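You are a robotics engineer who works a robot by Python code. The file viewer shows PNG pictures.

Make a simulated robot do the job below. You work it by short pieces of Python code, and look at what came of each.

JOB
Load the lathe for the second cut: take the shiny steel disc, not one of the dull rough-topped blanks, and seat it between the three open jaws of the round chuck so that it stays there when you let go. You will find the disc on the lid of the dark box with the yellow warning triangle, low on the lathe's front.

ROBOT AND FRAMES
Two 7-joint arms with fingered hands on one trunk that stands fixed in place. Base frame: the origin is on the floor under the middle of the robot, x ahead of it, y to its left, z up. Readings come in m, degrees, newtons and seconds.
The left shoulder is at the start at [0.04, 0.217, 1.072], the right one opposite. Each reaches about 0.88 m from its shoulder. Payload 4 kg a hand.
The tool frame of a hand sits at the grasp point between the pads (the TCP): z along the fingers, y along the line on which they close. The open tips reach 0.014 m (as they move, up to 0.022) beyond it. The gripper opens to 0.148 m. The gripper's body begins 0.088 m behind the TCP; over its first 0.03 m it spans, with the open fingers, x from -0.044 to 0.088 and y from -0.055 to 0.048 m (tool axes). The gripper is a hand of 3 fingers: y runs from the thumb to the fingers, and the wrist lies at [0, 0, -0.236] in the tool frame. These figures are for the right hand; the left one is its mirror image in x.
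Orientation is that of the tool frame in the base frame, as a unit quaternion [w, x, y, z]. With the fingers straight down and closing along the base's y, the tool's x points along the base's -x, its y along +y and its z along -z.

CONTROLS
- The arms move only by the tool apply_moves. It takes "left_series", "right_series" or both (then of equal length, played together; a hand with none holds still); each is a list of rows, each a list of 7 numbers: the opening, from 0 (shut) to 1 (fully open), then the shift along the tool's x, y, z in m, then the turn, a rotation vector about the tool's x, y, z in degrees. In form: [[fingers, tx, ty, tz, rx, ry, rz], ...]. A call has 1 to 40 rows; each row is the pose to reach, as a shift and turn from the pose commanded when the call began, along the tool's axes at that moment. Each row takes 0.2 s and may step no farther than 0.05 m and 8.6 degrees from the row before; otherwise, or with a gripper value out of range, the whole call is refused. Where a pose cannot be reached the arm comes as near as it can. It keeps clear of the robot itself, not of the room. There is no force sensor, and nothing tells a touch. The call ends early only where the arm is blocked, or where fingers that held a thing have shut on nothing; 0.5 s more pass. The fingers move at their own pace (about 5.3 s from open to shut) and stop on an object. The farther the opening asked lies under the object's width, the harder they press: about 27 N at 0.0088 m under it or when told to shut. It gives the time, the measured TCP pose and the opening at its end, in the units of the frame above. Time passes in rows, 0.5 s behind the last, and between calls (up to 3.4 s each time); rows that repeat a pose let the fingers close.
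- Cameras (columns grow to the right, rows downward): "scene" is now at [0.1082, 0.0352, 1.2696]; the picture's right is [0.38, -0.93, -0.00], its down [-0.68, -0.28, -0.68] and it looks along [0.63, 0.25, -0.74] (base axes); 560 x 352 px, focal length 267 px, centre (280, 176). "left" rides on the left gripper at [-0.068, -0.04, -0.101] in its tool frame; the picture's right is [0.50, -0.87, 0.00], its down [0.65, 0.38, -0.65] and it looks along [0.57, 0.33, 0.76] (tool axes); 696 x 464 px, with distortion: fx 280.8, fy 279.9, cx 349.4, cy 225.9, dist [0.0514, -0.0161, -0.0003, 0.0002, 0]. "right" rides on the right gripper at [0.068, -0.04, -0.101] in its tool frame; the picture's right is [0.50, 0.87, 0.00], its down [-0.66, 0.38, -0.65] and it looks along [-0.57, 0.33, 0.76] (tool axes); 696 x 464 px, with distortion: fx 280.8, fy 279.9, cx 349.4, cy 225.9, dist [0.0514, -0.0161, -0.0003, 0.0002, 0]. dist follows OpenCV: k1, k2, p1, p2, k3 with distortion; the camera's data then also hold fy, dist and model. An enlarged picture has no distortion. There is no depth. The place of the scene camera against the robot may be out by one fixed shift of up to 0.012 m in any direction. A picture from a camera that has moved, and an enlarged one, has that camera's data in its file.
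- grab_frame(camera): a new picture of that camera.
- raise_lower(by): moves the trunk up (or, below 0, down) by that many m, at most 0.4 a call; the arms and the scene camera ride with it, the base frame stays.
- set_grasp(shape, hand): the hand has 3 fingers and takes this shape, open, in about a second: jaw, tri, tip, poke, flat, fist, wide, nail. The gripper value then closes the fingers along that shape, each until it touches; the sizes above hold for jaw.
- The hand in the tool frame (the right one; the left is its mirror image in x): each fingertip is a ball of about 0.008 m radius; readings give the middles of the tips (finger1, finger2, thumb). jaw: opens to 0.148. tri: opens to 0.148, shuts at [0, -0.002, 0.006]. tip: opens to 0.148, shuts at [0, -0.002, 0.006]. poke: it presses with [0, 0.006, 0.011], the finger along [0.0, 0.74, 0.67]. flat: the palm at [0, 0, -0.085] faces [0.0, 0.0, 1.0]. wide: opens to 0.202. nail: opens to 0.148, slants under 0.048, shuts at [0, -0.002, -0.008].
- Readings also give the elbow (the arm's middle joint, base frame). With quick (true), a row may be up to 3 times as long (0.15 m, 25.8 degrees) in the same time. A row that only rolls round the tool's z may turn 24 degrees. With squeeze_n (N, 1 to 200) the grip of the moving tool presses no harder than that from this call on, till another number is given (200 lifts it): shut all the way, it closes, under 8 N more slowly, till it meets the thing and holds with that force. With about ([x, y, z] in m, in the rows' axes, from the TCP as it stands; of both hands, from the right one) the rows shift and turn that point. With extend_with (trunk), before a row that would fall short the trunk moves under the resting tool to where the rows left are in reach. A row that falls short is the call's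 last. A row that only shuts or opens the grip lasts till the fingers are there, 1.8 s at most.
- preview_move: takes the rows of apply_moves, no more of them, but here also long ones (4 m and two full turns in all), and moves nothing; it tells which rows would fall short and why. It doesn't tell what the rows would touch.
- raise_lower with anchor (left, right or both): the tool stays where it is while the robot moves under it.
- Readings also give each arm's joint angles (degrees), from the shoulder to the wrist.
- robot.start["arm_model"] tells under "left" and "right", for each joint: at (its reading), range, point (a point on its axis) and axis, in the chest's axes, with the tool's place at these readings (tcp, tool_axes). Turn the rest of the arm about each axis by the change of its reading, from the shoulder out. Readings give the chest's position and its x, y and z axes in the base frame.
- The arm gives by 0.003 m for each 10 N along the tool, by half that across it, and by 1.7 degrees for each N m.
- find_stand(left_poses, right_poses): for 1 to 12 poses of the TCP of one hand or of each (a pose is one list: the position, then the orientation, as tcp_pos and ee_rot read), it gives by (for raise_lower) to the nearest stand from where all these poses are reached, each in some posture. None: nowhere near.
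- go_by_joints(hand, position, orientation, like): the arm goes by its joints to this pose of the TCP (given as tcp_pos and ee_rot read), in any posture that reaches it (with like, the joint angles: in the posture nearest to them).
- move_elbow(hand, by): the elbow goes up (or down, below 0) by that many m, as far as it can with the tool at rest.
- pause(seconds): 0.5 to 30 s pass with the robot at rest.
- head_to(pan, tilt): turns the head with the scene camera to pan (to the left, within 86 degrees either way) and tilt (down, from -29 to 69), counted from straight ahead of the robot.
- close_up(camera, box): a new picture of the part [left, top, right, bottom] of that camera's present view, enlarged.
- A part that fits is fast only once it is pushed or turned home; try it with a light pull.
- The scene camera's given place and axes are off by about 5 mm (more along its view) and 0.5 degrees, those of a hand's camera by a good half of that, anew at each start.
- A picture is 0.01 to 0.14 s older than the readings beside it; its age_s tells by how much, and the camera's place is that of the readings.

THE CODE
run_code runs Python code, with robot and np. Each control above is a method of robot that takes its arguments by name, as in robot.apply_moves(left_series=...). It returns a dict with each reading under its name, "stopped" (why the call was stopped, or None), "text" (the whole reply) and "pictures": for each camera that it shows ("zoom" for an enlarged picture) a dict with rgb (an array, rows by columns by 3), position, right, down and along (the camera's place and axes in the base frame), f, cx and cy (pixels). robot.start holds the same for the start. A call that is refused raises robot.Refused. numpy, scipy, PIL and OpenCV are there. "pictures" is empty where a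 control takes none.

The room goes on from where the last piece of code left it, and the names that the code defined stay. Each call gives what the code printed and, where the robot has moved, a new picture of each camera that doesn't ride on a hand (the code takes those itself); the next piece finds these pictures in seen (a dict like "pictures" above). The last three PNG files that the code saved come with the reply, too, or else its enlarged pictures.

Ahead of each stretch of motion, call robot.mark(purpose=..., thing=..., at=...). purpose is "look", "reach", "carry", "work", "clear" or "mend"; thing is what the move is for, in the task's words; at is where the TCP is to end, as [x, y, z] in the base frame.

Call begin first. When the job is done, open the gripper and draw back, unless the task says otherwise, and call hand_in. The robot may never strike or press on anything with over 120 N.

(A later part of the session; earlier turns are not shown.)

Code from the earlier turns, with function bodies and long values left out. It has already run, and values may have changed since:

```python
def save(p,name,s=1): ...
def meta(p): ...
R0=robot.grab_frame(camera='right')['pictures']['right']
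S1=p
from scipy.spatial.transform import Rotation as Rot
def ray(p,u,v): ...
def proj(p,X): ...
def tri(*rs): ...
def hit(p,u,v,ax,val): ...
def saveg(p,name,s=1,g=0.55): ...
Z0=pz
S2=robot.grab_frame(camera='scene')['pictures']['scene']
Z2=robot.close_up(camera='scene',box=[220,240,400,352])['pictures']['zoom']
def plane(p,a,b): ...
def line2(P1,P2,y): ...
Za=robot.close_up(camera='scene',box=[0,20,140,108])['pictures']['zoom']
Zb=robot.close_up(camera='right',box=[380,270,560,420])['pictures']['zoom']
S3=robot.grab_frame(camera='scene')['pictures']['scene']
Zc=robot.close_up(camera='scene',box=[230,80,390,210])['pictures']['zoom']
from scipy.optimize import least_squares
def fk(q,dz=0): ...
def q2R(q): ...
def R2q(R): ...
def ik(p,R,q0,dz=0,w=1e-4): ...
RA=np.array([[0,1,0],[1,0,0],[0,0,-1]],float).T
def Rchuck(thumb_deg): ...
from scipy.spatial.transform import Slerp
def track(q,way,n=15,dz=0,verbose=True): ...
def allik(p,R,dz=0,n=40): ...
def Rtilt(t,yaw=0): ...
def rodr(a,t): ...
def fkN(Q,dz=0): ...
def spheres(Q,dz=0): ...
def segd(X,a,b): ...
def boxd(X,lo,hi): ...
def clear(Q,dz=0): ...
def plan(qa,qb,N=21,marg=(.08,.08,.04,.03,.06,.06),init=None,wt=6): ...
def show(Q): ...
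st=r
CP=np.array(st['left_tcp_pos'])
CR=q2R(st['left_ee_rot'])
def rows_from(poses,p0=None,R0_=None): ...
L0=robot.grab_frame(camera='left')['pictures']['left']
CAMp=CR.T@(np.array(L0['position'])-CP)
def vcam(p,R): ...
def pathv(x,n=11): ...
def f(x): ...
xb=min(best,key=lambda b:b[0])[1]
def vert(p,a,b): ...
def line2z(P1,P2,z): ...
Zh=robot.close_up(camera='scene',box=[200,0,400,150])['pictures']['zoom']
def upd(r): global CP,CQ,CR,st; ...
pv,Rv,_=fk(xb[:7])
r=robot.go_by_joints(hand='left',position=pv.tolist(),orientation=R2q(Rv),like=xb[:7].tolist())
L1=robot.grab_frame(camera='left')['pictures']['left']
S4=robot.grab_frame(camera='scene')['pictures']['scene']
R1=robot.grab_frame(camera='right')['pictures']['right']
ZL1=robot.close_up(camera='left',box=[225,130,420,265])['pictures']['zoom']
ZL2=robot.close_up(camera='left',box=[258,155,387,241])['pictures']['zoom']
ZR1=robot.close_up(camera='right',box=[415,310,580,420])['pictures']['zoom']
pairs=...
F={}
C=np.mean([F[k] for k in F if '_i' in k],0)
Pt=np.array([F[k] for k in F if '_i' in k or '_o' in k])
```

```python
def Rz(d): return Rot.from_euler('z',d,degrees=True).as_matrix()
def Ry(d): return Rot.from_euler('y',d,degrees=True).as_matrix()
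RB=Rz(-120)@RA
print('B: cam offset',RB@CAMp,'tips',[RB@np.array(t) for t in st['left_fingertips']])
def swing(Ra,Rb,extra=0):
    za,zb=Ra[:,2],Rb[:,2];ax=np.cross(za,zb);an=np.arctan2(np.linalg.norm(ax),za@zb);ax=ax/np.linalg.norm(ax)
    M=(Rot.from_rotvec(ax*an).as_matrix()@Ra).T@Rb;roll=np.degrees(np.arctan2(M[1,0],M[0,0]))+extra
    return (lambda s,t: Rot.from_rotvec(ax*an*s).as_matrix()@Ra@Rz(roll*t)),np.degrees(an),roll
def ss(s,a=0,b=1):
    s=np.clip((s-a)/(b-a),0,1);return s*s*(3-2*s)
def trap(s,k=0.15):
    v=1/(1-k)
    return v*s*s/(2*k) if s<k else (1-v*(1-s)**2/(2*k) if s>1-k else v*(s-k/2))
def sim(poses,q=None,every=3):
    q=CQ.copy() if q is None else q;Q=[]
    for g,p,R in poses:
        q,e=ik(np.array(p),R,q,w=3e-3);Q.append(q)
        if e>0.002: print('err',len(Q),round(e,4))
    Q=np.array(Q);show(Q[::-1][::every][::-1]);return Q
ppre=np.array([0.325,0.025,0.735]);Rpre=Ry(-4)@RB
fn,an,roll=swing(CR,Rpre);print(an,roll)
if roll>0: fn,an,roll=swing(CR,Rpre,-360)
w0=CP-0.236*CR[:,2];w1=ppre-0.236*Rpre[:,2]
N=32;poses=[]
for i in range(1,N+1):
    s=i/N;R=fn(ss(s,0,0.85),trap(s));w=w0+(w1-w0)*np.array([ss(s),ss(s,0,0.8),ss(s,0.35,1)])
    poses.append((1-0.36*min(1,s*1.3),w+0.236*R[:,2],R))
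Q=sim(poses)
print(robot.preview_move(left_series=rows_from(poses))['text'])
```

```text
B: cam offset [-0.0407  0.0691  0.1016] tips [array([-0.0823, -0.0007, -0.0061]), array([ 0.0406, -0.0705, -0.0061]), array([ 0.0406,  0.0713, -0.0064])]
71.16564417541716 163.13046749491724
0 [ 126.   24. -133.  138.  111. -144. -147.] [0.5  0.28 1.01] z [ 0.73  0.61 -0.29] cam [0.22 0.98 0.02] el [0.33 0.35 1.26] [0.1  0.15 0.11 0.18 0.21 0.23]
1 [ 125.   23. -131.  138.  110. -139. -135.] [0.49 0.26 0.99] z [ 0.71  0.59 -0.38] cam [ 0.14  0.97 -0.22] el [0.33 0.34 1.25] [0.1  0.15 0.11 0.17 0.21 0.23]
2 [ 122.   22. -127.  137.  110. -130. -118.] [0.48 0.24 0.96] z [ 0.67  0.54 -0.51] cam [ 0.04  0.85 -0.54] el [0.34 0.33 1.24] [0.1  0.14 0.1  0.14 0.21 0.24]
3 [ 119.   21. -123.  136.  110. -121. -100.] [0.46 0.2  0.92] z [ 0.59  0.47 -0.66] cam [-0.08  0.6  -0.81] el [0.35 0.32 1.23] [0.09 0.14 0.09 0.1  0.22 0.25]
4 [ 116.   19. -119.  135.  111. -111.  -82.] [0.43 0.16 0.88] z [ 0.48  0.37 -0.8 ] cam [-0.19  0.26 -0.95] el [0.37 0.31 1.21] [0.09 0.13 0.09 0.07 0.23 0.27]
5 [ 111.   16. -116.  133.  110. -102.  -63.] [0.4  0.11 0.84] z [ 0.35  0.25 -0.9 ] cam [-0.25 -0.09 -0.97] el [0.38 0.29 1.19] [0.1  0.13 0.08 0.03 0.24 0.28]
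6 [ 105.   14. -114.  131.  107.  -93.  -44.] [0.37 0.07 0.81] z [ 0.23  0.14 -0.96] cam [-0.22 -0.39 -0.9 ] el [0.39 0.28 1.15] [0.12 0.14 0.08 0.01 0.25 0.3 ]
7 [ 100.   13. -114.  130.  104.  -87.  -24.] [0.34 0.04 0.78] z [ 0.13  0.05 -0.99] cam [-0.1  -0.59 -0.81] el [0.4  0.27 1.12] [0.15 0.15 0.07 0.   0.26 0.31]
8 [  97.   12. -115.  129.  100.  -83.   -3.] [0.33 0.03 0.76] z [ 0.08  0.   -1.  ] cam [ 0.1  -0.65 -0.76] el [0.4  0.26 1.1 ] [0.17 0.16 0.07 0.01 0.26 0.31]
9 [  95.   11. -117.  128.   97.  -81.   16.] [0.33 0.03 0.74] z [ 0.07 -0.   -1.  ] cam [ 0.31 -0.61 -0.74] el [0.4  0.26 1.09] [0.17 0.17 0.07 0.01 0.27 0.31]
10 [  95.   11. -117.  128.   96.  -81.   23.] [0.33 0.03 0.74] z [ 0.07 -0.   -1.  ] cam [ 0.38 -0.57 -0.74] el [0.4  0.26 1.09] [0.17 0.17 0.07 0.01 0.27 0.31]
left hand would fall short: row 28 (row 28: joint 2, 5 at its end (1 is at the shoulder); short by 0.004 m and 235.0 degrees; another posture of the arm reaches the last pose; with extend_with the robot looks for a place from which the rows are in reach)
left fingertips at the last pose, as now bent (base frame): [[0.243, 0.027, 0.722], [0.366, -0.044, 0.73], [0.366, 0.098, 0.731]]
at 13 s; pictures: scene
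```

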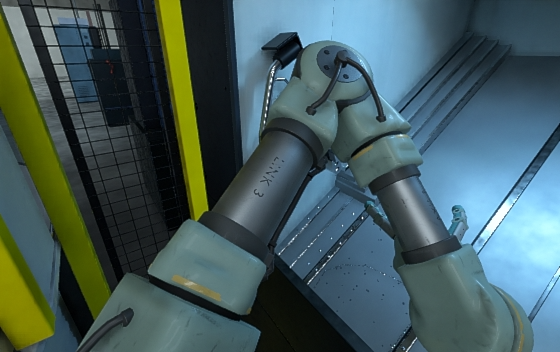

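```python
def rows_from(poses,p0=None,R0_=None):
    p0=CP if p0 is None else p0;R0_=CR if R0_ is None else R0_
    out=[];prev=np.zeros(3)
    for g,p,R in poses:
        v=np.degrees(Rot.from_matrix(R0_.T@R).as_rotvec());n=np.linalg.norm(v)
        if n>90:
            v2=v*(n-360)/n
            if np.linalg.norm(v2-prev)<np.linalg.norm(v-prev): v=v2
        prev=v;out.append([float(g)]+(R0_.T@(np.array(p)-p0)).tolist()+v.tolist())
    return out
def steps(rows):
    a=np.vstack([np.zeros(7),rows]);d=np.diff(a,axis=0);return np.linalg.norm(d[:,1:4],axis=1).max(),np.linalg.norm(d[:,4:],axis=1).max()
ppre=np.array([0.32,0.025,0.745]);Rpre=Ry(-4)@RB
fn,an,roll=swing(CR,Rpre,-360);w1=ppre-0.236*Rpre[:,2]
N=34;poses=[]
for i in range(1,N+1):
    s=i/N;R=fn(ss(s,0,0.75),trap(min(1,s/0.94),0.12));w=w0+(w1-w0)*np.array([ss(s,0,0.8),ss(s,0,0.8),ss(s,0.45,1)])
    poses.append((1-0.34*min(1,s*1.5),w+0.236*R[:,2],R))
Q=sim(poses);rows=rows_from(poses);print(steps(rows))
print(robot.preview_move(left_series=rows)['text'])
```

```text
0 [ 126.   24. -133.  138.  111. -145. -149.] [0.5  0.28 1.01] z [ 0.74  0.62 -0.28] cam [0.23 0.98 0.05] el [0.33 0.35 1.26] [0.1  0.16 0.11 0.19 0.21 0.23]
1 [ 125.   24. -132.  138.  110. -140. -138.] [0.49 0.27 0.99] z [ 0.72  0.6  -0.35] cam [ 0.17  0.98 -0.16] el [0.33 0.34 1.25] [0.1  0.15 0.11 0.17 0.21 0.23]
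2 [ 123.   23. -128.  138.  109. -132. -122.] [0.48 0.25 0.96] z [ 0.68  0.55 -0.48] cam [ 0.06  0.88 -0.48] el [0.34 0.34 1.24] [0.1  0.15 0.1  0.14 0.21 0.24]
3 [ 120.   22. -124.  137.  110. -123. -105.] [0.46 0.21 0.93] z [ 0.6   0.48 -0.64] cam [-0.07  0.66 -0.76] el [0.35 0.33 1.23] [0.09 0.14 0.1  0.11 0.21 0.24]
4 [ 116.   21. -119.  136.  111. -112.  -89.] [0.43 0.17 0.89] z [ 0.49  0.37 -0.79] cam [-0.2   0.33 -0.93] el [0.36 0.32 1.21] [0.09 0.13 0.09 0.08 0.22 0.25]
5 [ 113.   19. -115.  135.  112. -102.  -72.] [0.39 0.12 0.86] z [ 0.35  0.25 -0.9 ] cam [-0.29 -0.02 -0.96] el [0.37 0.31 1.2 ] [0.09 0.12 0.08 0.05 0.23 0.27]
6 [ 110.   16. -112.  134.  112.  -93.  -53.] [0.36 0.08 0.84] z [ 0.22  0.13 -0.97] cam [-0.3  -0.34 -0.9 ] el [0.38 0.29 1.18] [0.09 0.12 0.07 0.04 0.24 0.28]
7 [ 106.   14. -112.  133.  109.  -86.  -34.] [0.33 0.05 0.81] z [ 0.12  0.04 -0.99] cam [-0.2  -0.56 -0.81] el [0.39 0.28 1.16] [0.11 0.13 0.07 0.03 0.25 0.3 ]
8 [ 103.   12. -113.  132.  105.  -81.  -13.] [0.32 0.03 0.79] z [ 0.07  0.   -1.  ] cam [-0.01 -0.66 -0.76] el [0.4  0.26 1.14] [0.13 0.13 0.07 0.03 0.26 0.31]
9 [ 101.   11. -116.  131.  101.  -79.    9.] [0.32 0.03 0.77] z [ 0.07 -0.   -1.  ] cam [ 0.23 -0.63 -0.75] el [0.4  0.26 1.13] [0.15 0.15 0.06 0.02 0.27 0.32]
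10 [  99.   10. -118.  130.   98.  -78.   23.] [0.32 0.03 0.75] z [ 0.07 -0.   -1.  ] cam [ 0.37 -0.58 -0.74] el [0.4  0.25 1.11] [0.15 0.16 0.06 0.01 0.27 0.32]
11 [  98.   10. -119.  129.   97.  -78.   24.] [0.32 0.02 0.75] z [ 0.07 -0.   -1.  ] cam [ 0.38 -0.57 -0.74] el [0.4  0.25 1.11] [0.16 0.16 0.06 0.01 0.28 0.32]
(np.float64(0.021650933445215462), np.float64(8.544091504722148))
every row is in reach
left fingertips at the last pose, as now bent (base frame): [[0.238, 0.027, 0.732], [0.361, -0.044, 0.74], [0.361, 0.098, 0.741]]
at 13 s; pictures: scene
```

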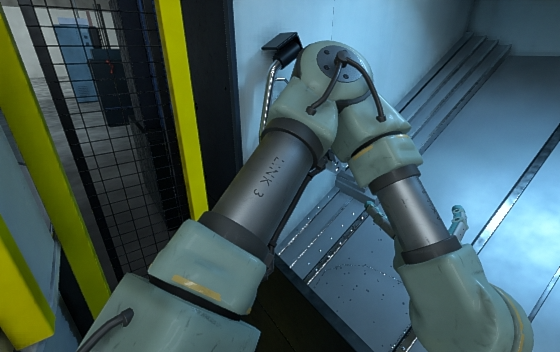

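```python
robot.mark(purpose='reach',thing='shiny steel disc',at=[0.357,0.02,0.625])
r=robot.apply_moves(left_series=rows);upd(r)
L2=robot.grab_frame(camera='left')['pictures']['left'];saveg(L2,'l2.png',2,0.6)
print(proj(L2,[0.357,0.02,0.626]))
```

```text
stopped None t 21.1 tcp [0.3194 0.027  0.7444] rot [-0.012, 0.966, -0.258, 0.032] open 0.0978 
q [  98.7    9.1 -119.6  129.9   96.3  -77.5   24.9] elbow [0.4048, 0.2469, 1.1139] chest [0.0034, -0.0007, 1.072] 
tips [[-0.0492, 0.0273, 0.0053], [0.0485, 0.0277, 0.0067], [0.0004, -0.0557, 0.007]]
[[375.8178 144.0416]]
at 21 s; pictures: scene, l2.png
```

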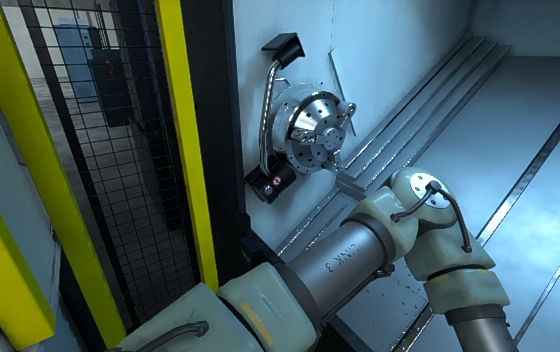

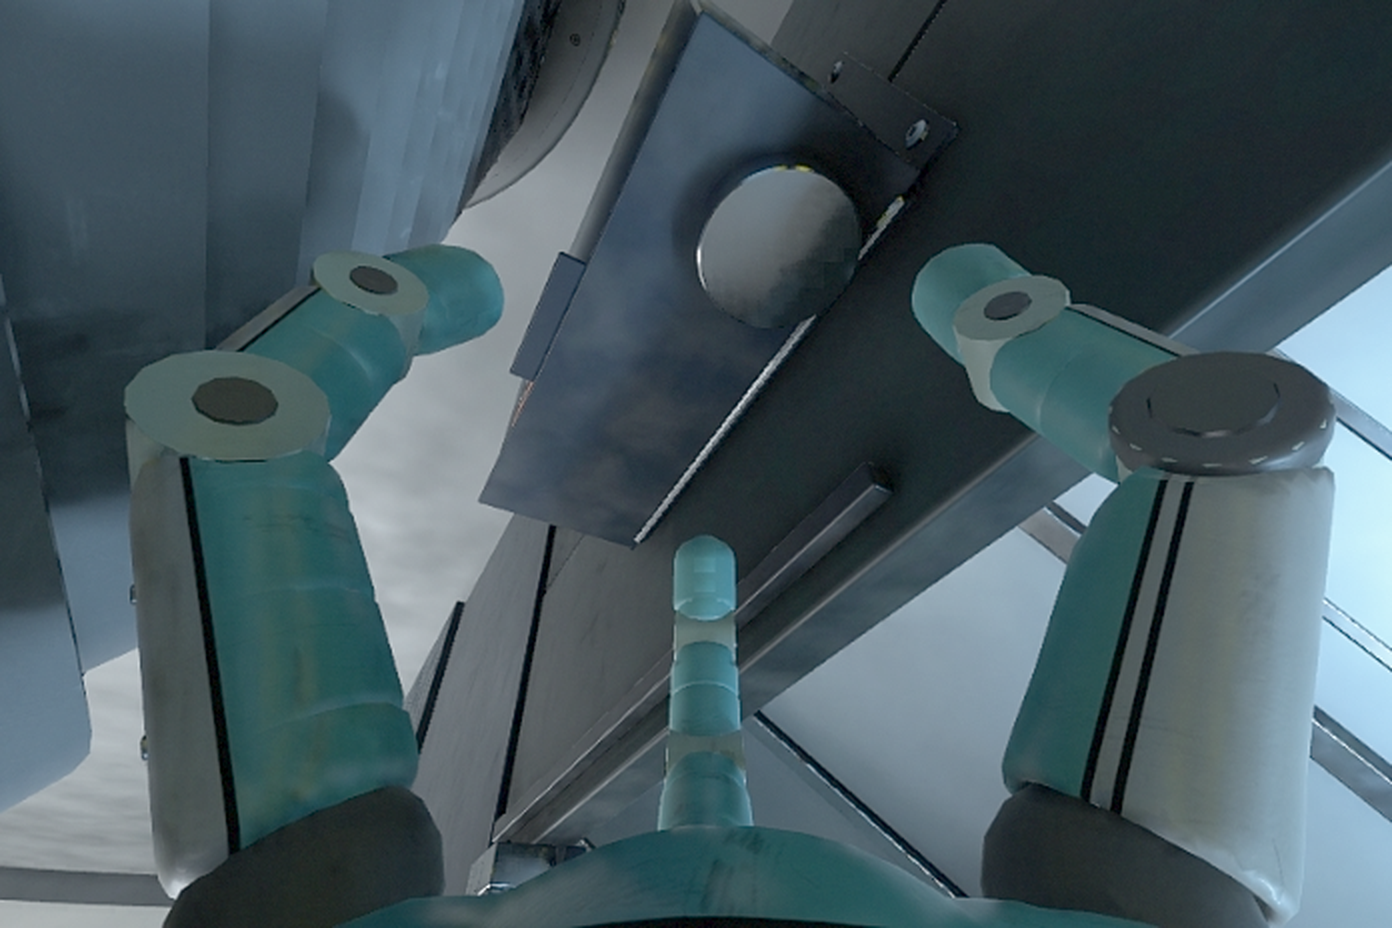

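```python
ZD=robot.close_up(camera='left',box=[305,45,500,175])['pictures']['zoom'];saveg(ZD,'zd.png',2,0.5)
ZE=robot.close_up(camera='left',box=[290,170,530,330])['pictures']['zoom'];saveg(ZE,'ze.png',2,0.5)
ZS=robot.close_up(camera='scene',box=[265,98,385,173])['pictures']['zoom'];saveg(ZS,'zs.png',2,0.8)
print(meta(ZD),meta(ZE),meta(ZS),sep='\n')
```

```text
{'position': [0.2727, 0.0949, 0.8434], 'right': [0.8628, 0.5019, 0.0608], 'down': [0.3367, -0.6601, 0.6715], 'along': [0.3771, -0.5588, -0.7386], 'f': 1010.9, 'cx': 160.6, 'cy': 640.7, 'age_s': 0.056}
{'position': [0.2727, 0.0949, 0.8434], 'right': [0.8628, 0.5019, 0.0608], 'down': [0.3367, -0.6601, 0.6715], 'along': [0.3771, -0.5588, -0.7386], 'f': 809.7, 'cx': 177.7, 'cy': 161.0, 'age_s': 0.056}
{'position': [0.0859, 0.0874, 1.3088], 'right': [0.8192, -0.5735, -0.003], 'down': [-0.2464, -0.3474, -0.9048], 'along': [0.5178, 0.7419, -0.4259], 'f': 1247.4, 'cx': 70.0, 'cy': 365.0, 'age_s': 0.054}
at 21 s; pictures: zd.png, ze.png, zs.png
```

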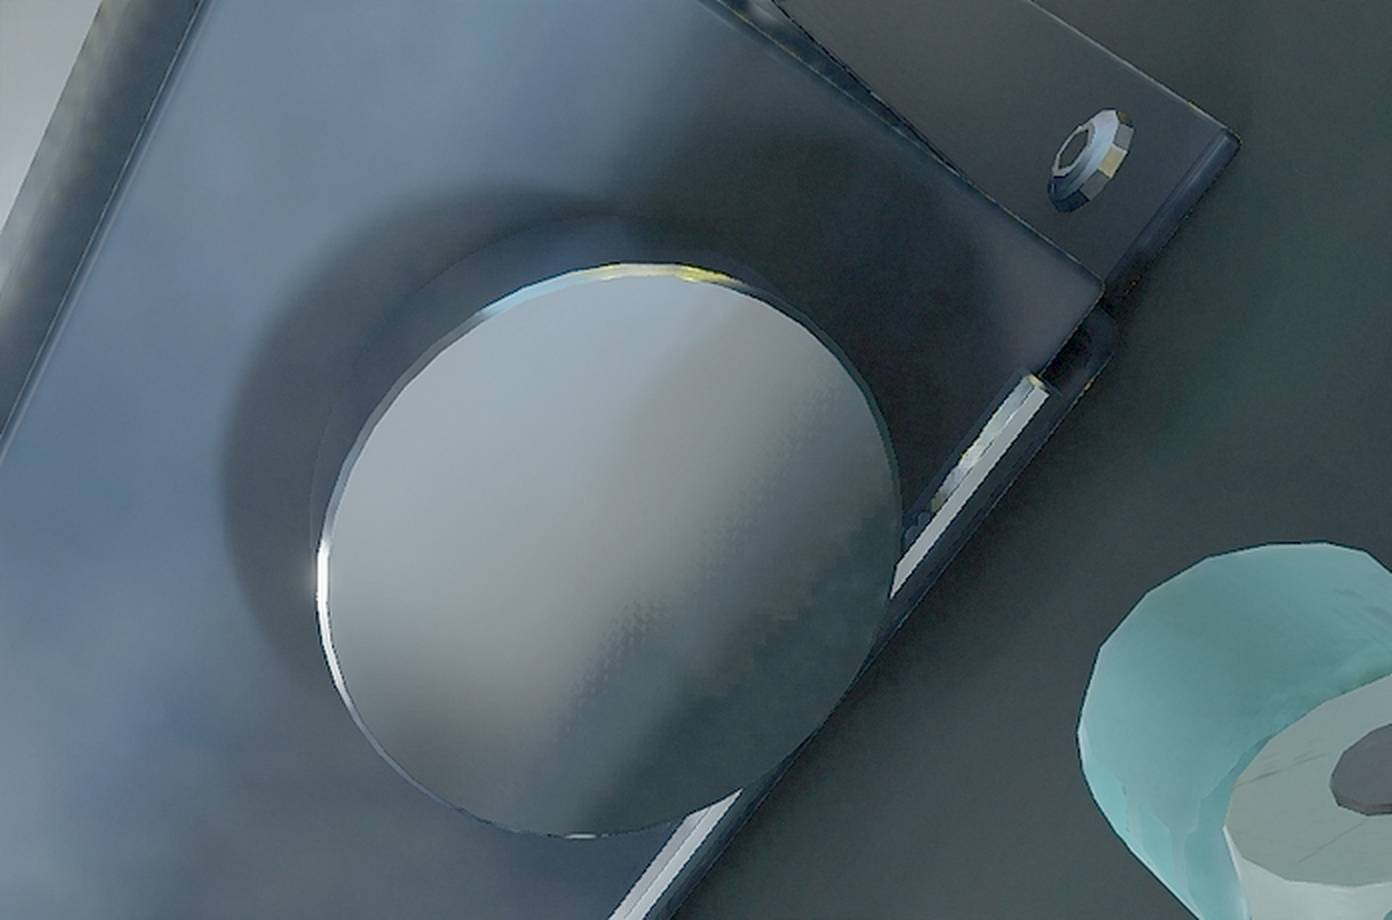

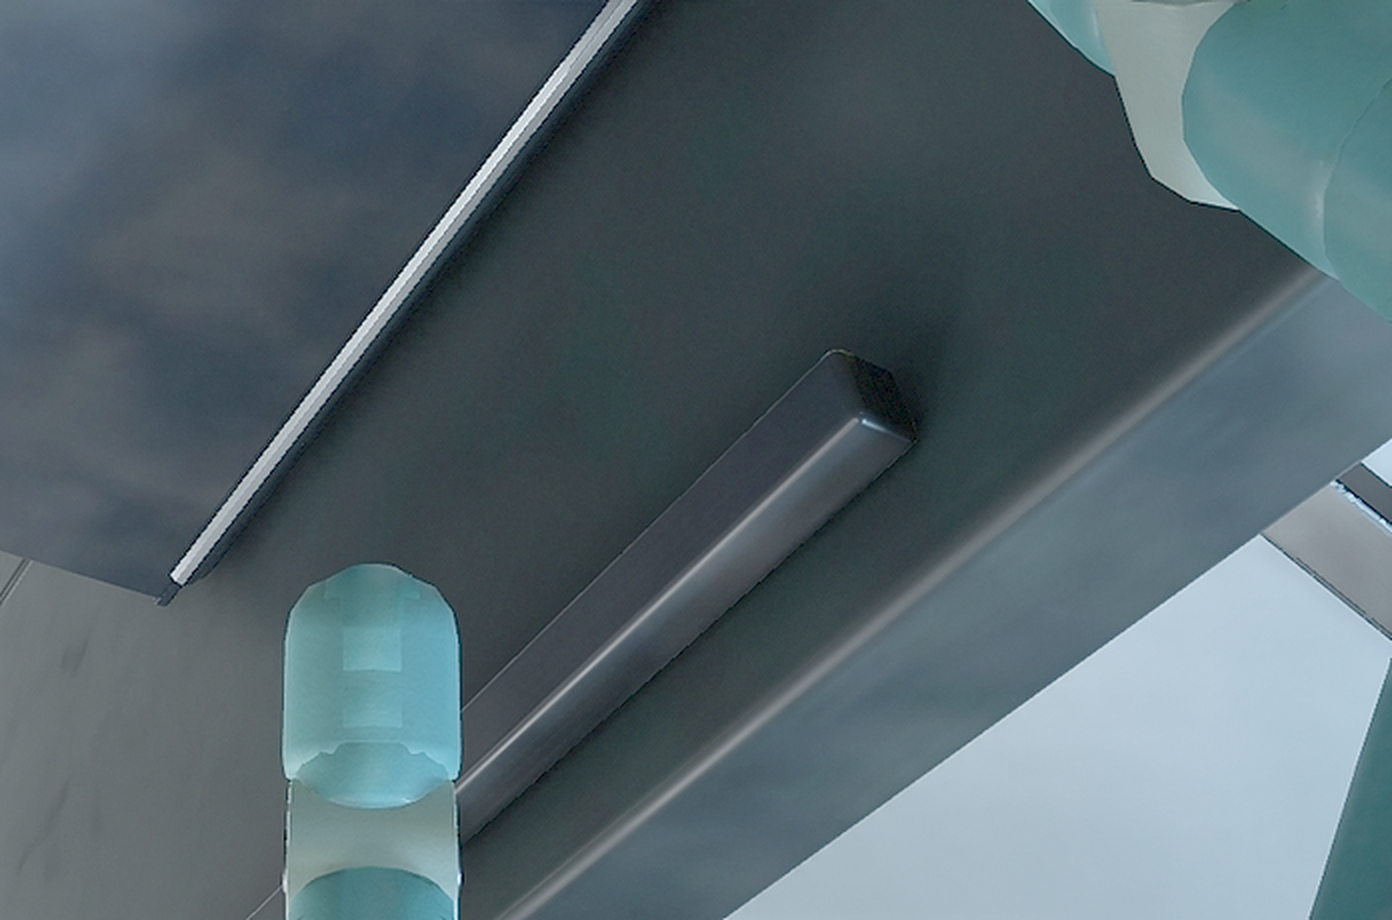

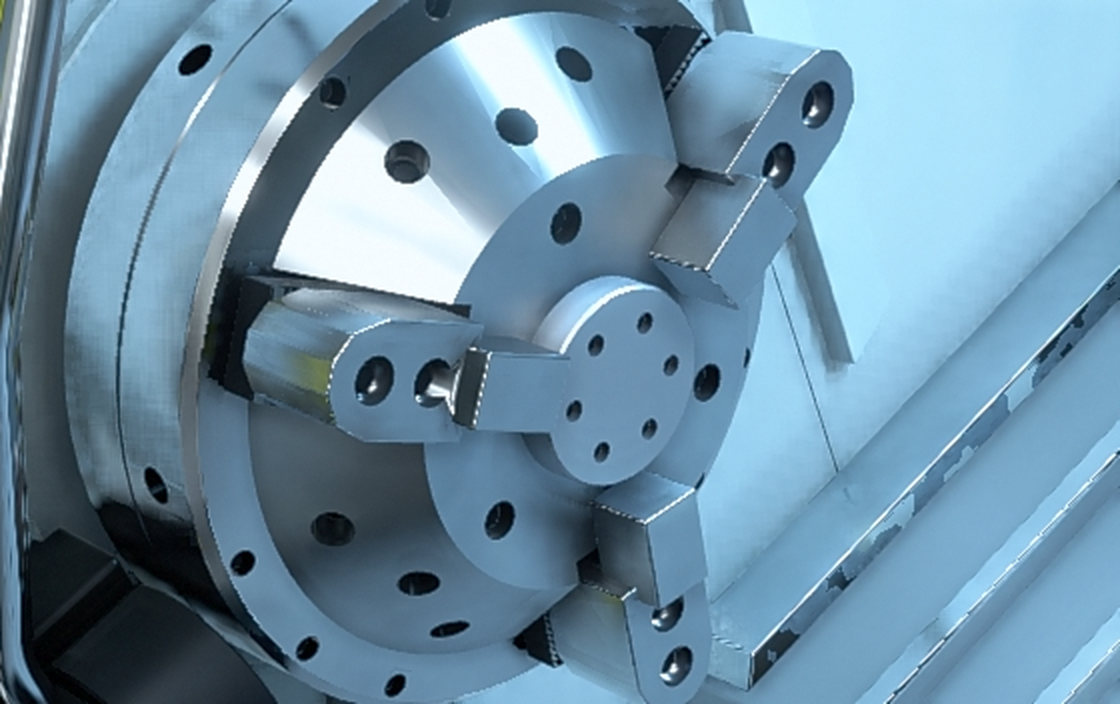

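```python
top=np.array([(316,580),(330,490),(400,375),(480,313),(570,272),(650,262),(740,279),(820,335),(880,420),(902,520),(892,598),(742,790),(688,814),(580,838),(480,820),(400,768),(338,690)])/2
bot=np.array([(311,510),(333,410),(400,310),(470,255),(540,223),(610,215)])/2
def circ(P):
    A=np.c_[2*P,np.ones(len(P))];s=np.linalg.lstsq(A,(P**2).sum(1),rcond=None)[0];c=s[:2];r_=np.sqrt(s[2]+c@c);return c,r_,np.std(np.linalg.norm(P-c,axis=1))
t0=np.array([(386,170),(395,137),(413,116),(440,107),(475,118),(498,145),(507,185),(497,222),(475,242),(450,249),(415,236),(394,208)])
t2=np.array([(236,248),(248,200),(280,166),(328,152),(378,168),(408,205),(418,248)])/2
for z in (0.60,0.61,0.62,0.63,0.64,0.65):
    print(z,[ (lambda c:(c[0],round(2*c[1],4),round(c[2],4)))(circ(np.array([hit(p,u,v,2,z)[:2] for u,v in pts]))) for p,pts in((ZD,top),(Z0,t0),(Z2,t2))])
for z in (0.62,0.63,0.64):
    c,r_,_=circ(np.array([hit(ZD,u,v,2,z)[:2] for u,v in top]))
    s=least_squares(lambda h:[np.linalg.norm(hit(ZD,u,v,2,z-h[0])[:2]-c)-r_ for u,v in bot],[0.02]);print(z,'thick',s.x,s.fun)
print('hingeL',tri(ray(ZD,1040/2,385/2),ray(Z0,476,280),ray(Z2,228/2,158/2)))
print('hingeR',tri(ray(ZE,177/2,580/2),ray(Z0,52,12),ray(Z2,880/2,161/2)))
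print('plate',tri(ray(ZD,1240/2,140/2),ray(Z0,510,314),ray(Z2,156/2,151/2)))
print('rail',tri(ray(ZE,860/2,420/2),ray(Z0,359,264),ray(Z2,395/2,24/2)),tri(ray(ZE,860/2,420/2),ray(Z0,359,264)))
print('rail back',tri(ray(ZE,916/2,438/2),ray(Z0,354,282)))
print('lid corner',tri(ray(L2,703/2,10/2),ray(Z0,585,108)))
print('sill outer',line2(plane(ZE,(510/2,915/2),(1320/2,272/2)),plane(Z0,(0,92),(603,460)),0))
print('sill inner',line2(plane(ZE,(725/2,918/2),(1390/2,440/2)),plane(Z0,(0,165),(505,460)),0))
sp={'h1':(649,428),'h2':(601,451),'h3':(574,410),'h4':(596,345),'h5':(645,323),'h6':(671,365),'low_i1':(695,490),'low_i2':(645,522),'up_i1':(738,309),'up_i2':(706,270),'near_i1':(569,358),'near_i2':(551,432),'f1':(706,382),'f2':(499,520),'upbolt':(818,104)}
for k,s_ in sp.items():
    a,b=pairs[k];print(k,proj(ZS,F[k])[0]*2-s_,tri(ray(ZL2,a[0]/2,a[1]/2),ray(ZS,s_[0]/2,s_[1]/2)))
```

```text
0.6 [(array([0.3693, 0.0298]), np.float64(0.0729), np.float64(0.0003)), (array([0.3622, 0.0237]), np.float64(0.074), np.float64(0.0006)), (array([0.3699, 0.0201]), np.float64(0.0729), np.float64(0.0003))]
0.61 [(array([0.3653, 0.0324]), np.float64(0.0699), np.float64(0.0003)), (array([0.3606, 0.0232]), np.float64(0.073), np.float64(0.0006)), (array([0.3661, 0.0198]), np.float64(0.0718), np.float64(0.0003))]
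0.62 [(array([0.3614, 0.0351]), np.float64(0.0669), np.float64(0.0003)), (array([0.3591, 0.0228]), np.float64(0.0721), np.float64(0.0005)), (array([0.3622, 0.0195]), np.float64(0.0707), np.float64(0.0003))]
0.63 [(array([0.3574, 0.0378]), np.float64(0.0639), np.float64(0.0002)), (array([0.3576, 0.0224]), np.float64(0.0712), np.float64(0.0005)), (array([0.3584, 0.0192]), np.float64(0.0696), np.float64(0.0003))]
0.64 [(array([0.3534, 0.0405]), np.float64(0.0609), np.float64(0.0002)), (array([0.3561, 0.022 ]), np.float64(0.0702), np.float64(0.0005)), (array([0.3546, 0.0189]), np.float64(0.0685), np.float64(0.0003))]
0.65 [(array([0.3495, 0.0431]), np.float64(0.0579), np.float64(0.0002)), (array([0.3545, 0.0216]), np.float64(0.0693), np.float64(0.0005)), (array([0.3508, 0.0187]), np.float64(0.0675), np.float64(0.0003))]
0.62 thick [0.0176] [-0.0003 -0.0001 -0.0001 -0.      0.0003  0.    ]
0.63 thick [0.0168] [-0.0003 -0.0001 -0.0001 -0.      0.0003  0.    ]
0.64 thick [0.0161] [-0.0002 -0.0001 -0.0001 -0.      0.0002  0.    ]
hingeL (array([0.4077, 0.0677, 0.5853]), [0.005026630733795138, 0.0034587571468223757, 0.0052718965489117675])
hingeR (array([ 0.4131, -0.2154,  0.5703]), [0.004013048193965764, 0.005788999295103816, 0.003892946921877345])
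plate (array([0.4155, 0.0997, 0.5745]), [0.005556397446106305, 0.002733508765021893, 0.0049783832880979685])
rail (array([ 0.4114, -0.0032,  0.6988]), [0.005062793698101491, 0.004595149625659182, 0.003851920837042735]) (array([ 0.4092, -0.0007,  0.7008]), [0.004268500470919867, 0.004268500470919941])
rail back (array([0.4183, 0.0005, 0.7011]), [0.0038646050674055713, 0.0038646050674055583])
lid corner (array([0.2964, 0.0829, 0.5569]), [0.004787960573904245, 0.004787960573904247])
sill outer [0.423  0.     0.7192]
sill inner [0.4531 0.     0.7201]
h1 [-30.3167   4.1218] (array([0.6824, 0.6473, 1.0405]), [0.0037624638300548115, 0.0037624638300548107])
h2 [-30.5785   3.8124] (array([0.6606, 0.6473, 1.0367]), [0.003684222743777915, 0.0036842227437778783])
h3 [-31.9735   3.1219] (array([0.6464, 0.647 , 1.0536]), [0.0037438773223901155, 0.0037438773223900717])
h4 [-32.6972   2.8815] (array([0.6541, 0.6471, 1.0741]), [0.0037959306578452595, 0.003795930657845206])
h5 [-32.056    2.6912] (array([0.6758, 0.6472, 1.0779]), [0.003841519339980069, 0.003841519339980286])
h6 [-31.0322   3.2372] (array([0.6898, 0.6471, 1.0611]), [0.0038668124769432586, 0.0038668124769431606])
low_i1 [-33.0904   2.1141] (array([0.6914, 0.6326, 1.0208]), [0.003858668362742646, 0.0038586683627426068])
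low_i2 [-34.7656   4.8198] (array([0.6694, 0.6337, 1.0132]), [0.004464990363965903, 0.004464990363965959])
up_i1 [-33.8812   1.4992] (array([0.7062, 0.6352, 1.0805]), [0.0038371243097007255, 0.003837124309700886])
up_i2 [-33.734    1.7301] (array([0.6881, 0.6345, 1.0964]), [0.003992618004921038, 0.0039926180049210435])
near_i1 [-34.8109   1.4496] (array([0.6295, 0.6341, 1.0774]), [0.003616635802842738, 0.003616635802842844])
near_i2 [-32.5324   2.0441] (array([0.6242, 0.6342, 1.054 ]), [0.003536514569550073, 0.00353651456955037])
f1 [-29.4292   3.6257] (array([0.7242, 0.6619, 1.0453]), [0.00388233492376254, 0.003882334923762384])
f2 [-30.7381   2.8551] (array([0.6297, 0.6608, 1.015 ]), [0.0034415230370400817, 0.0034415230370395842])
upbolt [-31.9437   3.3239] (array([0.7452, 0.6448, 1.1414]), [0.004232429559158993, 0.004232429559158943])
at 21 s; pictures: none, as the robot has not moved
```

```python
for p_ in (Z0,R0,Zb,R1,ZR1): p_['cam']='right'
for p_ in (S1,S2,Z2,Za,S3,Zc,Zh,S4,ZS): p_['cam']='scene'
for p_ in (L0,L1,ZL1,ZL2,L2,ZD,ZE): p_['cam']='left'
OBS={}
def ob(k,p,u,v,s=2): OBS.setdefault(k,[]).append((p,np.array([(u+.5)/s-.5,(v+.5)/s-.5])))
for k,(a,b) in pairs.items(): ob(k,ZL2,*a);ob(k,ZR1,*b)
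for k,a in sp.items(): ob(k,ZS,*a)
ob('lowbolt',Za,66,457);ob('lowbolt',ZR1,490,105);ob('lowbolt',ZL1,967,126);ob('lowbolt',ZS,676,666)
ob('nearbolt',ZL1,788,818);ob('nearbolt',ZS,374,381)
ob('step',Za,770,607);ob('step',Zb,338,190)
ob('step2',Za,246,424);ob('step2',ZR1,309,204)
ob('hingeL',ZD,1040,385);ob('hingeL',Z0,476,280,1);ob('hingeL',Z2,228,158)
ob('hingeR',ZE,177,580);ob('hingeR',Z0,52,12,1);ob('hingeR',Z2,880,161)
ob('plate',ZD,1240,140);ob('plate',Z0,510,314,1);ob('plate',Z2,156,151)
ob('screw',ZD,1090,160);ob('screw',Z0,502,292,1);ob('screw',Z2,184,184)
ob('rail',ZE,860,420);ob('rail',Z0,359,264,1);ob('rail',Z2,395,24)
ob('railb',ZE,916,438);ob('railb',Z0,354,282,1)
CIRC=[(ZD,top),(Z0,t0),(Z2,t2)]
CI={'left':0,'right':1,'scene':2}
def corr(p,x):
    e=x[6*CI[p['cam']]:][:6];M=np.array([p['right'],p['down'],p['along']]).T
    d=dict(p);d['position']=np.array(p['position'])+M@e[:3]+(x[18:21] if p['cam']=='scene' else 0)
    M=M@Rot.from_rotvec(e[3:]).as_matrix();d['right'],d['down'],d['along']=M.T;return d
KN=[]
s0=robot.start;p0_=np.array(s0['left_tcp_pos']);R0t=q2R(s0['left_ee_rot'])
for t_,uv in zip(s0['left_fingertips'],[(225,176),(527,458),(838,176)]): KN.append((L0,p0_+R0t@np.array(t_),np.array(uv)/1.5,np.array([2.5,6])))
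for t_,uv in zip(st['left_fingertips'],[(445,299),(705,560),(970,297)]): KN.append((L2,CP+CR@np.array(t_),np.array(uv)/2,np.array([2.5,6])))
for p_,X,uv,_ in KN: print(proj(p_,X)[0],uv)
def BA():
    keys=list(OBS);X0=np.array([tri(*[ray(p,*uv) for p,uv in OBS[k]])[0] for k in keys])
    sig=np.r_[[.003]*3,[np.radians(.3)]*3,[.003]*3,[np.radians(.3)]*3,[.004,.004,.007],[np.radians(.5)]*3,[.006]*3]
    def f(x):
        cc={};g=lambda p:cc.setdefault(id(p),None) or cc.__setitem__(id(p),corr(p,x)) or cc[id(p)]
        res=[x[:21]/sig];D=x[21:25];X=x[25:].reshape(-1,3)
        for k,Xk in zip(keys,X):
            for p,uv in OBS[k]: res.append((proj(g(p),Xk)[0]-uv)/p['f']/0.0015)
        for p,pts in CIRC:
            q=g(p);res.append([(np.linalg.norm(hit(q,u,v,2,D[2])[:2]-D[:2])-D[3])/(q['position'][2]-D[2])/0.002 for u,v in pts])
        for p,Xk,uv,s_ in KN: res.append((proj(g(p),Xk)[0]-uv)/s_)
        return np.concatenate(res)
    s=least_squares(f,np.r_[np.zeros(21),[.37,.025,.595,.037],X0.ravel()],x_scale=0.01,loss='soft_l1',f_scale=2)
    cov=np.linalg.inv(s.jac.T@s.jac);sd=np.sqrt(np.diag(cov))
    print('cost',s.cost,len(s.fun));
    for c,i in CI.items(): print(c,s.x[6*i:6*i+3],np.degrees(s.x[6*i+3:6*i+6]))
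    print('shift',s.x[18:21],'disc',s.x[21:25],sd[21:25])
    return s.x,dict(zip(keys,s.x[25:].reshape(-1,3)))
XB,FB=BA()
for k in ('hingeL','hingeR','plate','rail','railb'): print(k,FB[k])
C=np.mean([FB[k] for k in FB if '_i' in k],0);print('jaw centre',C,'boss',np.mean([FB['h%d'%i] for i in range(1,7)],0),[np.linalg.norm((FB[j+'_i1']+FB[j+'_i2'])/2-C) for j in('low','up','near')])
```

```text
[160.5374 119.3661] [150.     117.3333]
[351.2377 303.971 ] [351.3333 305.3333]
[542.5212 115.1789] [558.6667 117.3333]
[229.5665 147.6869] [222.5 149.5]
[350.0963 278.7572] [352.5 280. ]
[468.5913 149.4994] [485.  148.5]
cost 18.350711524503065 241
left [-0.001  -0.0017  0.0069] [ 0.2169 -0.0255 -0.1777]
right [-0.0009  0.0024  0.0034] [-0.2232 -0.0801 -0.2086]
scene [-0.0015 -0.0018  0.0036] [-0.2192 -0.1769 -0.24  ]
shift [-0.0034  0.0018  0.0017] disc [0.3728 0.025  0.5851 0.0376] [0.0011 0.001  0.0033 0.0004]
hingeL [0.4156 0.0692 0.5656]
hingeR [ 0.4175 -0.2159  0.5622]
plate [0.4272 0.1037 0.5456]
rail [ 0.4158 -0.0024  0.6911]
railb [ 0.4256 -0.0017  0.6908]
jaw centre [0.6748 0.6495 1.0551] boss [0.6747 0.6623 1.0553] [np.float64(0.042798197101485115), np.float64(0.04340697986365276), np.float64(0.043003943103969954)]
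at 21 s; pictures: none, as the robot has not moved
```

```python
PC,RC=poses[-1][1],poses[-1][2]   # nominal commanded pose
def line(p1,R1,g0,g1,N,p0=None,R0_=None,ease=ss):
    p0=CP if p0 is None else p0;R0_=CR if R0_ is None else R0_
    sl=Slerp([0,1],Rot.from_matrix([R0_,R1]))
    return [(g0+(g1-g0)*min(1,1.5*i/N),p0+(np.array(p1)-p0)*ease(i/N),sl(float(np.clip(ease(i/N),0,1))).as_matrix()) for i in range(1,N+1)]
st2=st;CP2,CR2=CP.copy(),CR.copy()
poses=line([0.354,0.027,0.64],Ry(-4)@RB,0.66,0.62,7);rows=rows_from(poses);print(steps(rows))
pv_=robot.preview_move(left_series=rows)['text'];print(pv_)
if pv_.startswith('every'):
    robot.mark(purpose='reach',thing='shiny steel disc',at=[0.37,0.027,0.59])
    r=robot.apply_moves(left_series=rows);upd(r)
    L3=robot.grab_frame(camera='left')['pictures']['left'];saveg(L3,'l3.png',2,0.55);L3['cam']='left'
    u,v=proj(L3,[0.372,0.027,0.59])[0];print(u,v)
    ZF=robot.close_up(camera='left',box=[int(u-120),int(v-85),int(u+120),int(v+75)])['pictures']['zoom'];saveg(ZF,'zf.png',2,0.5);ZF['cam']='left'
```

```text
(np.float64(0.02340771192329292), np.float64(0.08589477850667608))
every row is in reach
left fingertips at the last pose, as now bent (base frame): [[0.298, 0.027, 0.629], [0.383, -0.022, 0.635], [0.383, 0.076, 0.635]]
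stopped None t 22.8 tcp [0.3539 0.0273 0.6392] rot [-0.011, 0.965, -0.258, 0.033] open 0.0923 
q [  84.6   10.1 -124.7  115.4   84.1  -74.2   15.7] elbow [0.4026, 0.2546, 1.0191] chest [0.0035, -0.0006, 1.072] 
tips [[-0.0471, 0.027, 0.0062], [0.0469, 0.0272, 0.0062], [0.0001, -0.0536, 0.0066]]
369.47376041090394 169.28506077145067
at 23 s; pictures: scene, l3.png, zf.png
```

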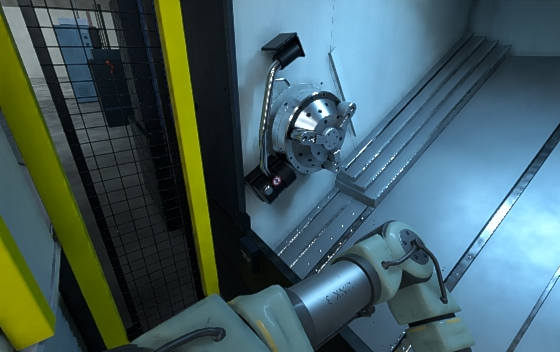

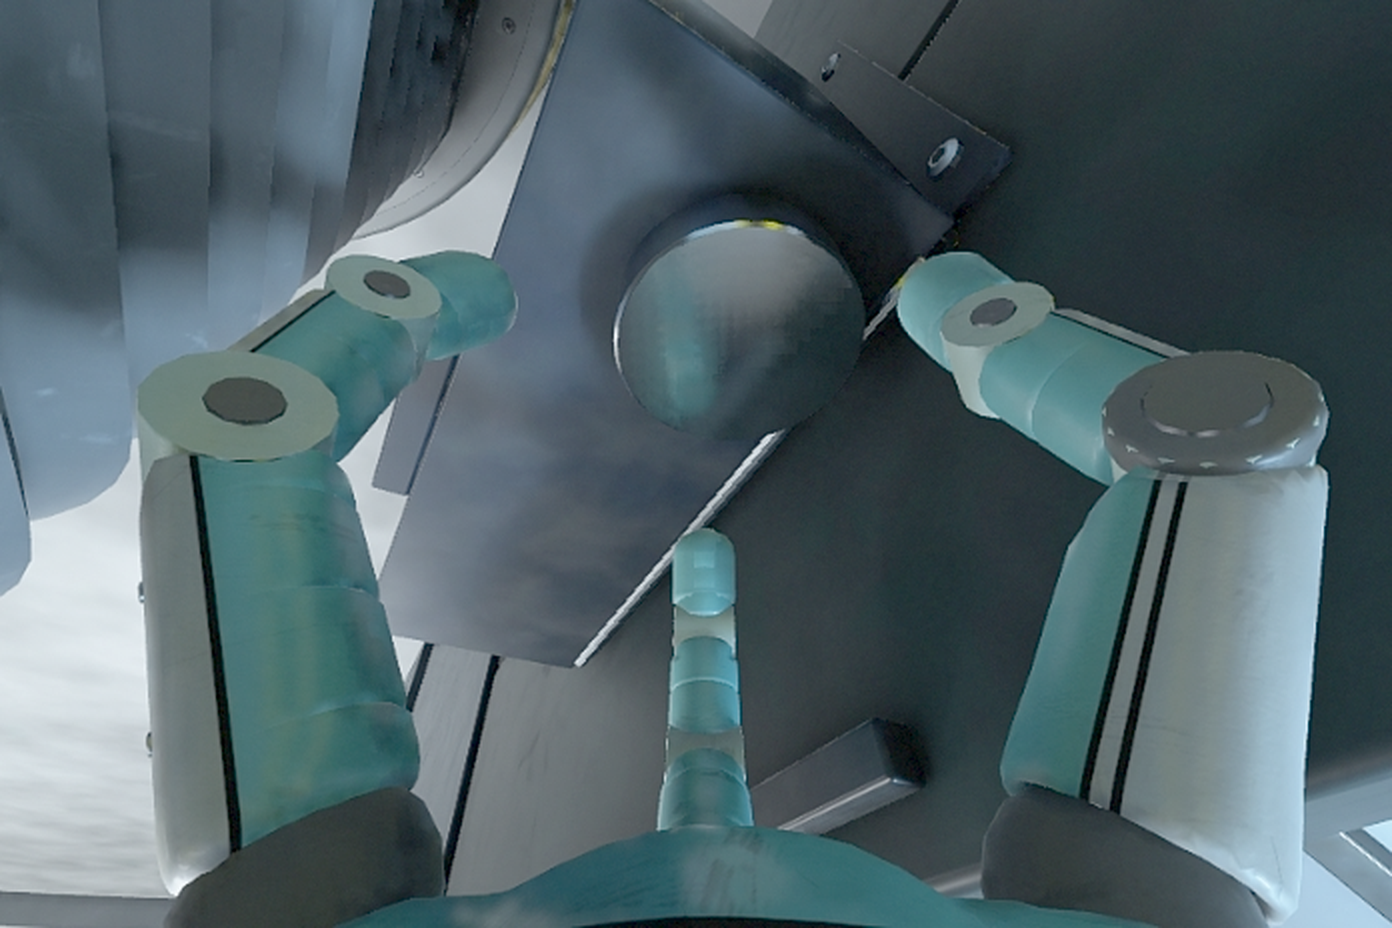

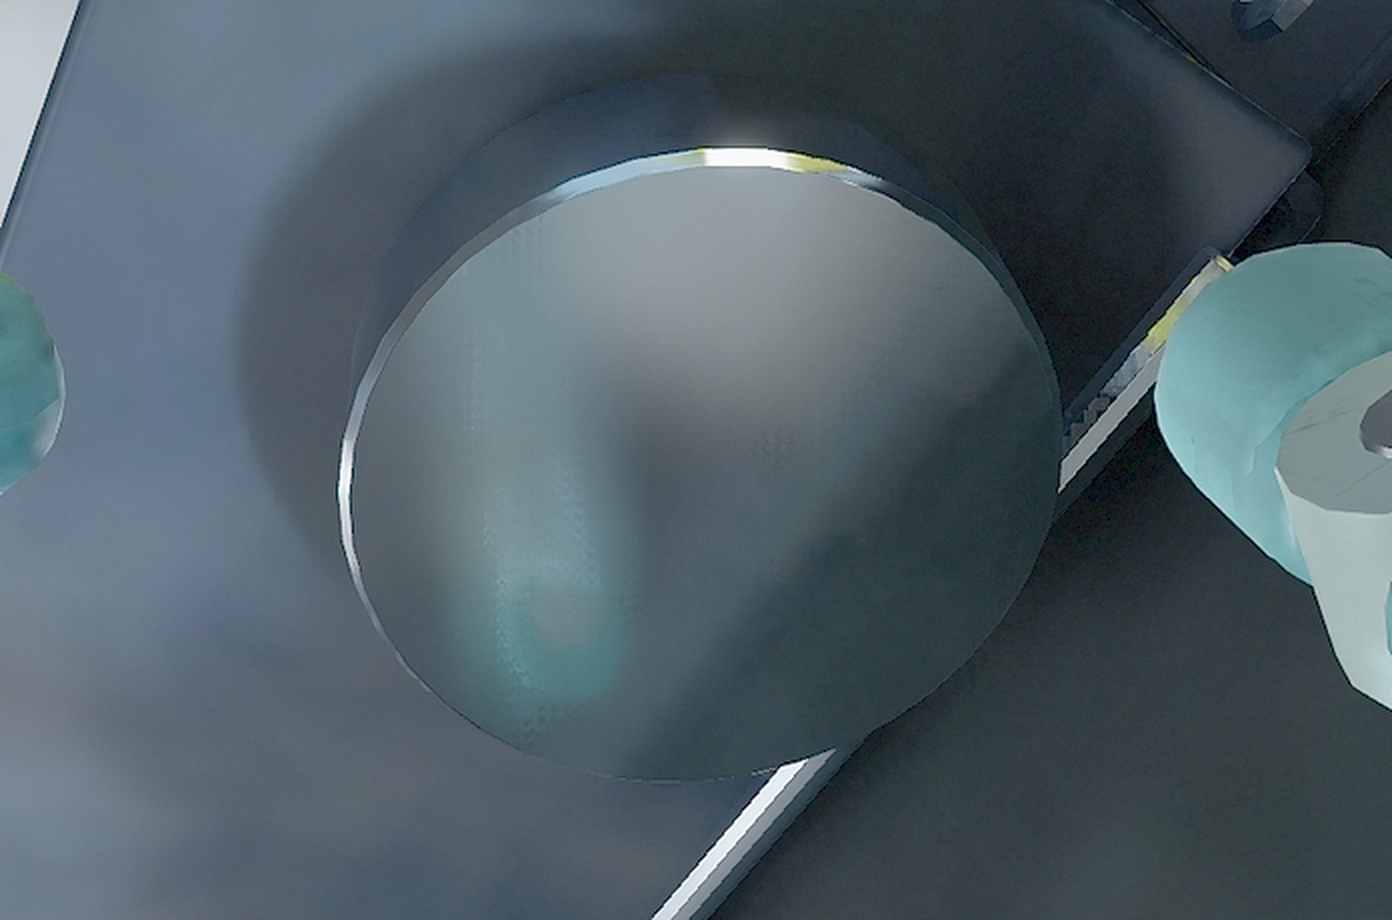

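```python
top3=np.array([(338,490),(355,400),(410,300),(470,243),(553,189),(630,160),(745,147),(835,162),(920,200),(1000,265),(1048,360),(1061,430),(1058,495),(1035,567),(985,643),(880,727),(835,749),(778,768),(670,782),(570,768),(480,730),(400,660),(352,575)])/2
bot3=np.array([(352,360),(382,262),(440,182),(510,127),(600,87),(700,74)])/2
for z in (0.58,0.585,0.59,0.595,0.60):
    print(z,[ (lambda c:(c[0],float(round(2*c[1],4)),float(round(c[2],4))))(circ(np.array([hit(p,u,v,2,z)[:2] for u,v in pts]))) for p,pts in((ZD,top),(ZF,top3))])
CIRC.append((ZF,top3))
ob('hingeR',L3,579,664);ob('plate',L3,1014,154);ob('screw',L3,945,158);ob('rail',L3,893,779);ob('railb',L3,926,783)
ob('lidc',ZD,1103,285);ob('lidc',ZF,1311,148)
ob('screw2',L2,837,70);ob('screw2',L3,831,66)
ob('tab',L2,511,372);ob('tab',L3,373,486)
KN=[]
for pic,s_,uv2,sc,um in((L0,s0,(527,458),1.5,354.6),(L2,st2,(705,560),2,353.8),(L3,st,(704,553),2,353.6)):
    pp=np.array(s_['left_tcp_pos']);RR=q2R(s_['left_ee_rot']);rad=s_['left_opening']/2+0.008
    KN.append((pic,pp+RR@np.array([rad*.866,rad*.5,.006]),np.array(uv2)/sc,np.array([1.5,4])))
    Xm=pp+RR@np.array([-rad*.433,-rad*.25,.006]);KN.append((pic,Xm,np.array([um,proj(pic,Xm)[0,1]]),np.array([2,10])))
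    print(RR.T@(np.array(pic['position'])-pp))
for p_,X,uv,_ in KN: print(proj(p_,X)[0],uv)
XB,FB=BA()
for k in ('hingeL','hingeR','plate','rail','railb','lidc','tab','screw','screw2'): print(k,FB[k])
D=XB[21:25]
for pic,b in((ZD,bot),(ZF,bot3)):
    q=corr(pic,XB);s=least_squares(lambda h:[np.linalg.norm(hit(q,u,v,2,D[2]-h[0])[:2]-D[:2])-D[3] for u,v in b],[0.02]);print('thick',s.x,s.fun)
C=np.mean([FB[k] for k in FB if '_i' in k],0);print('jaw centre',C,'boss',np.mean([FB['h%d'%i] for i in range(1,7)],0),[np.linalg.norm((FB[j+'_i1']+FB[j+'_i2'])/2-C) for j in('low','up','near')])
def fitcirc(pics,x0,rad=None):
    def f(x):
        n=Rot.from_rotvec(x[3]*e1+x[4]*e2).apply(n0);res=[]
        for q,pts in pics:
            for u,v in pts:
                o,d=ray(q,u,v);X=o+d*((x[:3]-o)@n)/(d@n);res.append(np.linalg.norm(X-x[:3])-(x[5] if rad is None else rad))
        return np.array(res)*1e3
    n0=np.array(x0[1],float);e1=np.cross(n0,[.6,.5,.62]);e1/=np.linalg.norm(e1);e2=np.cross(n0,e1)
    s=least_squares(f,np.r_[x0[0],0,0,.037],x_scale=0.01);x=s.x
    return x[:3],Rot.from_rotvec(x[3]*e1+x[4]*e2).apply(n0),x[5],s.fun.std()
print(fitcirc([(corr(ZD,XB),top),(corr(ZF,XB),top3)],(D[:3],[0,0,1])))
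```

```text
0.58 [(array([0.3772, 0.0244]), 0.0789, 0.0003), (array([0.3785, 0.0196]), 0.0817, 0.0002)]
0.585 [(array([0.3753, 0.0257]), 0.0774, 0.0003), (array([0.3762, 0.022 ]), 0.0791, 0.0002)]
0.59 [(array([0.3733, 0.0271]), 0.0759, 0.0003), (array([0.374 , 0.0243]), 0.0766, 0.0002)]
0.595 [(array([0.3713, 0.0284]), 0.0744, 0.0003), (array([0.3717, 0.0267]), 0.074, 0.0002)]
0.6 [(array([0.3693, 0.0298]), 0.0729, 0.0003), (array([0.3695, 0.0291]), 0.0714, 0.0002)]
[-0.0703 -0.0392 -0.1014]
[-0.0688 -0.0396 -0.1015]
[-0.0678 -0.039  -0.1014]
[351.4371 304.6467] [351.3333 305.3333]
[352.1226 119.3893] [354.6    119.3893]
[349.6605 280.7749] [352.5 280. ]
[349.9585 148.8994] [353.8    148.8994]
[349.1807 275.3513] [352.  276.5]
[349.076 148.038] [353.6   148.038]
cost 33.74578608339028 286
left [-0.0007 -0.0033 -0.0008] [-0.9115 -0.3365 -0.1703]
right [0.001  0.0032 0.0046] [-0.0743 -0.0737 -0.2987]
scene [-0.0022 -0.0016  0.0011] [-0.2983 -0.1436 -0.276 ]
shift [-0.0002  0.0023  0.0015] disc [0.3702 0.0258 0.5937 0.0374] [0.0008 0.0011 0.0016 0.0002]
hingeL [0.4125 0.0692 0.5745]
hingeR [ 0.4124 -0.2111  0.5776]
plate [0.4236 0.1026 0.5552]
rail [ 0.414  -0.001   0.6974]
railb [ 0.4233 -0.0003  0.6974]
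lidc [0.4123 0.0819 0.5713]
tab [ 0.2842 -0.1089  0.5729]
screw [0.4179 0.0912 0.5339]
screw2 [0.4239 0.0887 0.348 ]
thick [0.0199] [-0.0002 -0.0001 -0.0001 -0.      0.0003 -0.    ]
thick [0.0191] [-0.0003 -0.0001  0.      0.0001  0.0001 -0.0001]
jaw centre [0.6637 0.6364 1.0603] boss [0.6633 0.6485 1.0606] [np.float64(0.04205412010516047), np.float64(0.042456406591762974), np.float64(0.0419850587764047)]
(array([0.3701, 0.0258, 0.5935]), array([-0.0195,  0.0087,  0.9998]), np.float64(0.0372346755400533), np.float64(0.1999500533343037))
at 23 s; pictures: none, as the robot has not moved
```

```python
st3=st
pg=np.array([0.3693,0.0258,0.592]);Rg=Ry(-3)@RB
poses=line(pg,Rg,0.62,0.60,6);poses+= [(0.0,pg,Rg)]
rows=rows_from(poses)
robot.mark(purpose='reach',thing='shiny steel disc',at=pg.tolist())
r=robot.apply_moves(left_series=rows);upd(r);print(r['text'][-400:])
L4=robot.grab_frame(camera='left')['pictures']['left'];saveg(L4,'l4.png',2,0.55);L4['cam']='left'
```

```text
stopped None t 26.0 tcp [0.3699 0.0256 0.5932] rot [-0.002, 0.965, -0.261, 0.025] open 0.0688 
q [  78.    10.6 -124.2  106.    81.7  -71.     6.9] elbow [0.3897, 0.2596, 0.9808] chest [0.0038, -0.0005, 1.0721] 
tips [[-0.035, 0.0207, 0.0051], [0.0356, 0.0213, 0.0048], [0.0008, -0.043, 0.0046]]
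 0.0058], [-0.0005, -0.0817, 0.005]]
right_joint angles: [149.2, 2.7, -90.1, 65.7, -94.5, 148.5, 104.6]
right_elbow: [0.225, -0.2058, 1.3865]
left joints allow a turn about the tool's z of: [180.0, -170.0]
trunk travel left (down, up): [-0.241, 0.265]
chest position: [0.0038, -0.0005, 1.0721]
chest axes: [[1.0, 0.0, -0.0042], [0.0, 1.0, -0.0005], [0.0042, 0.0005, 1.0]]
head pan, tilt: [55.0, 25.1]
at 26 s; pictures: scene, l4.png
```

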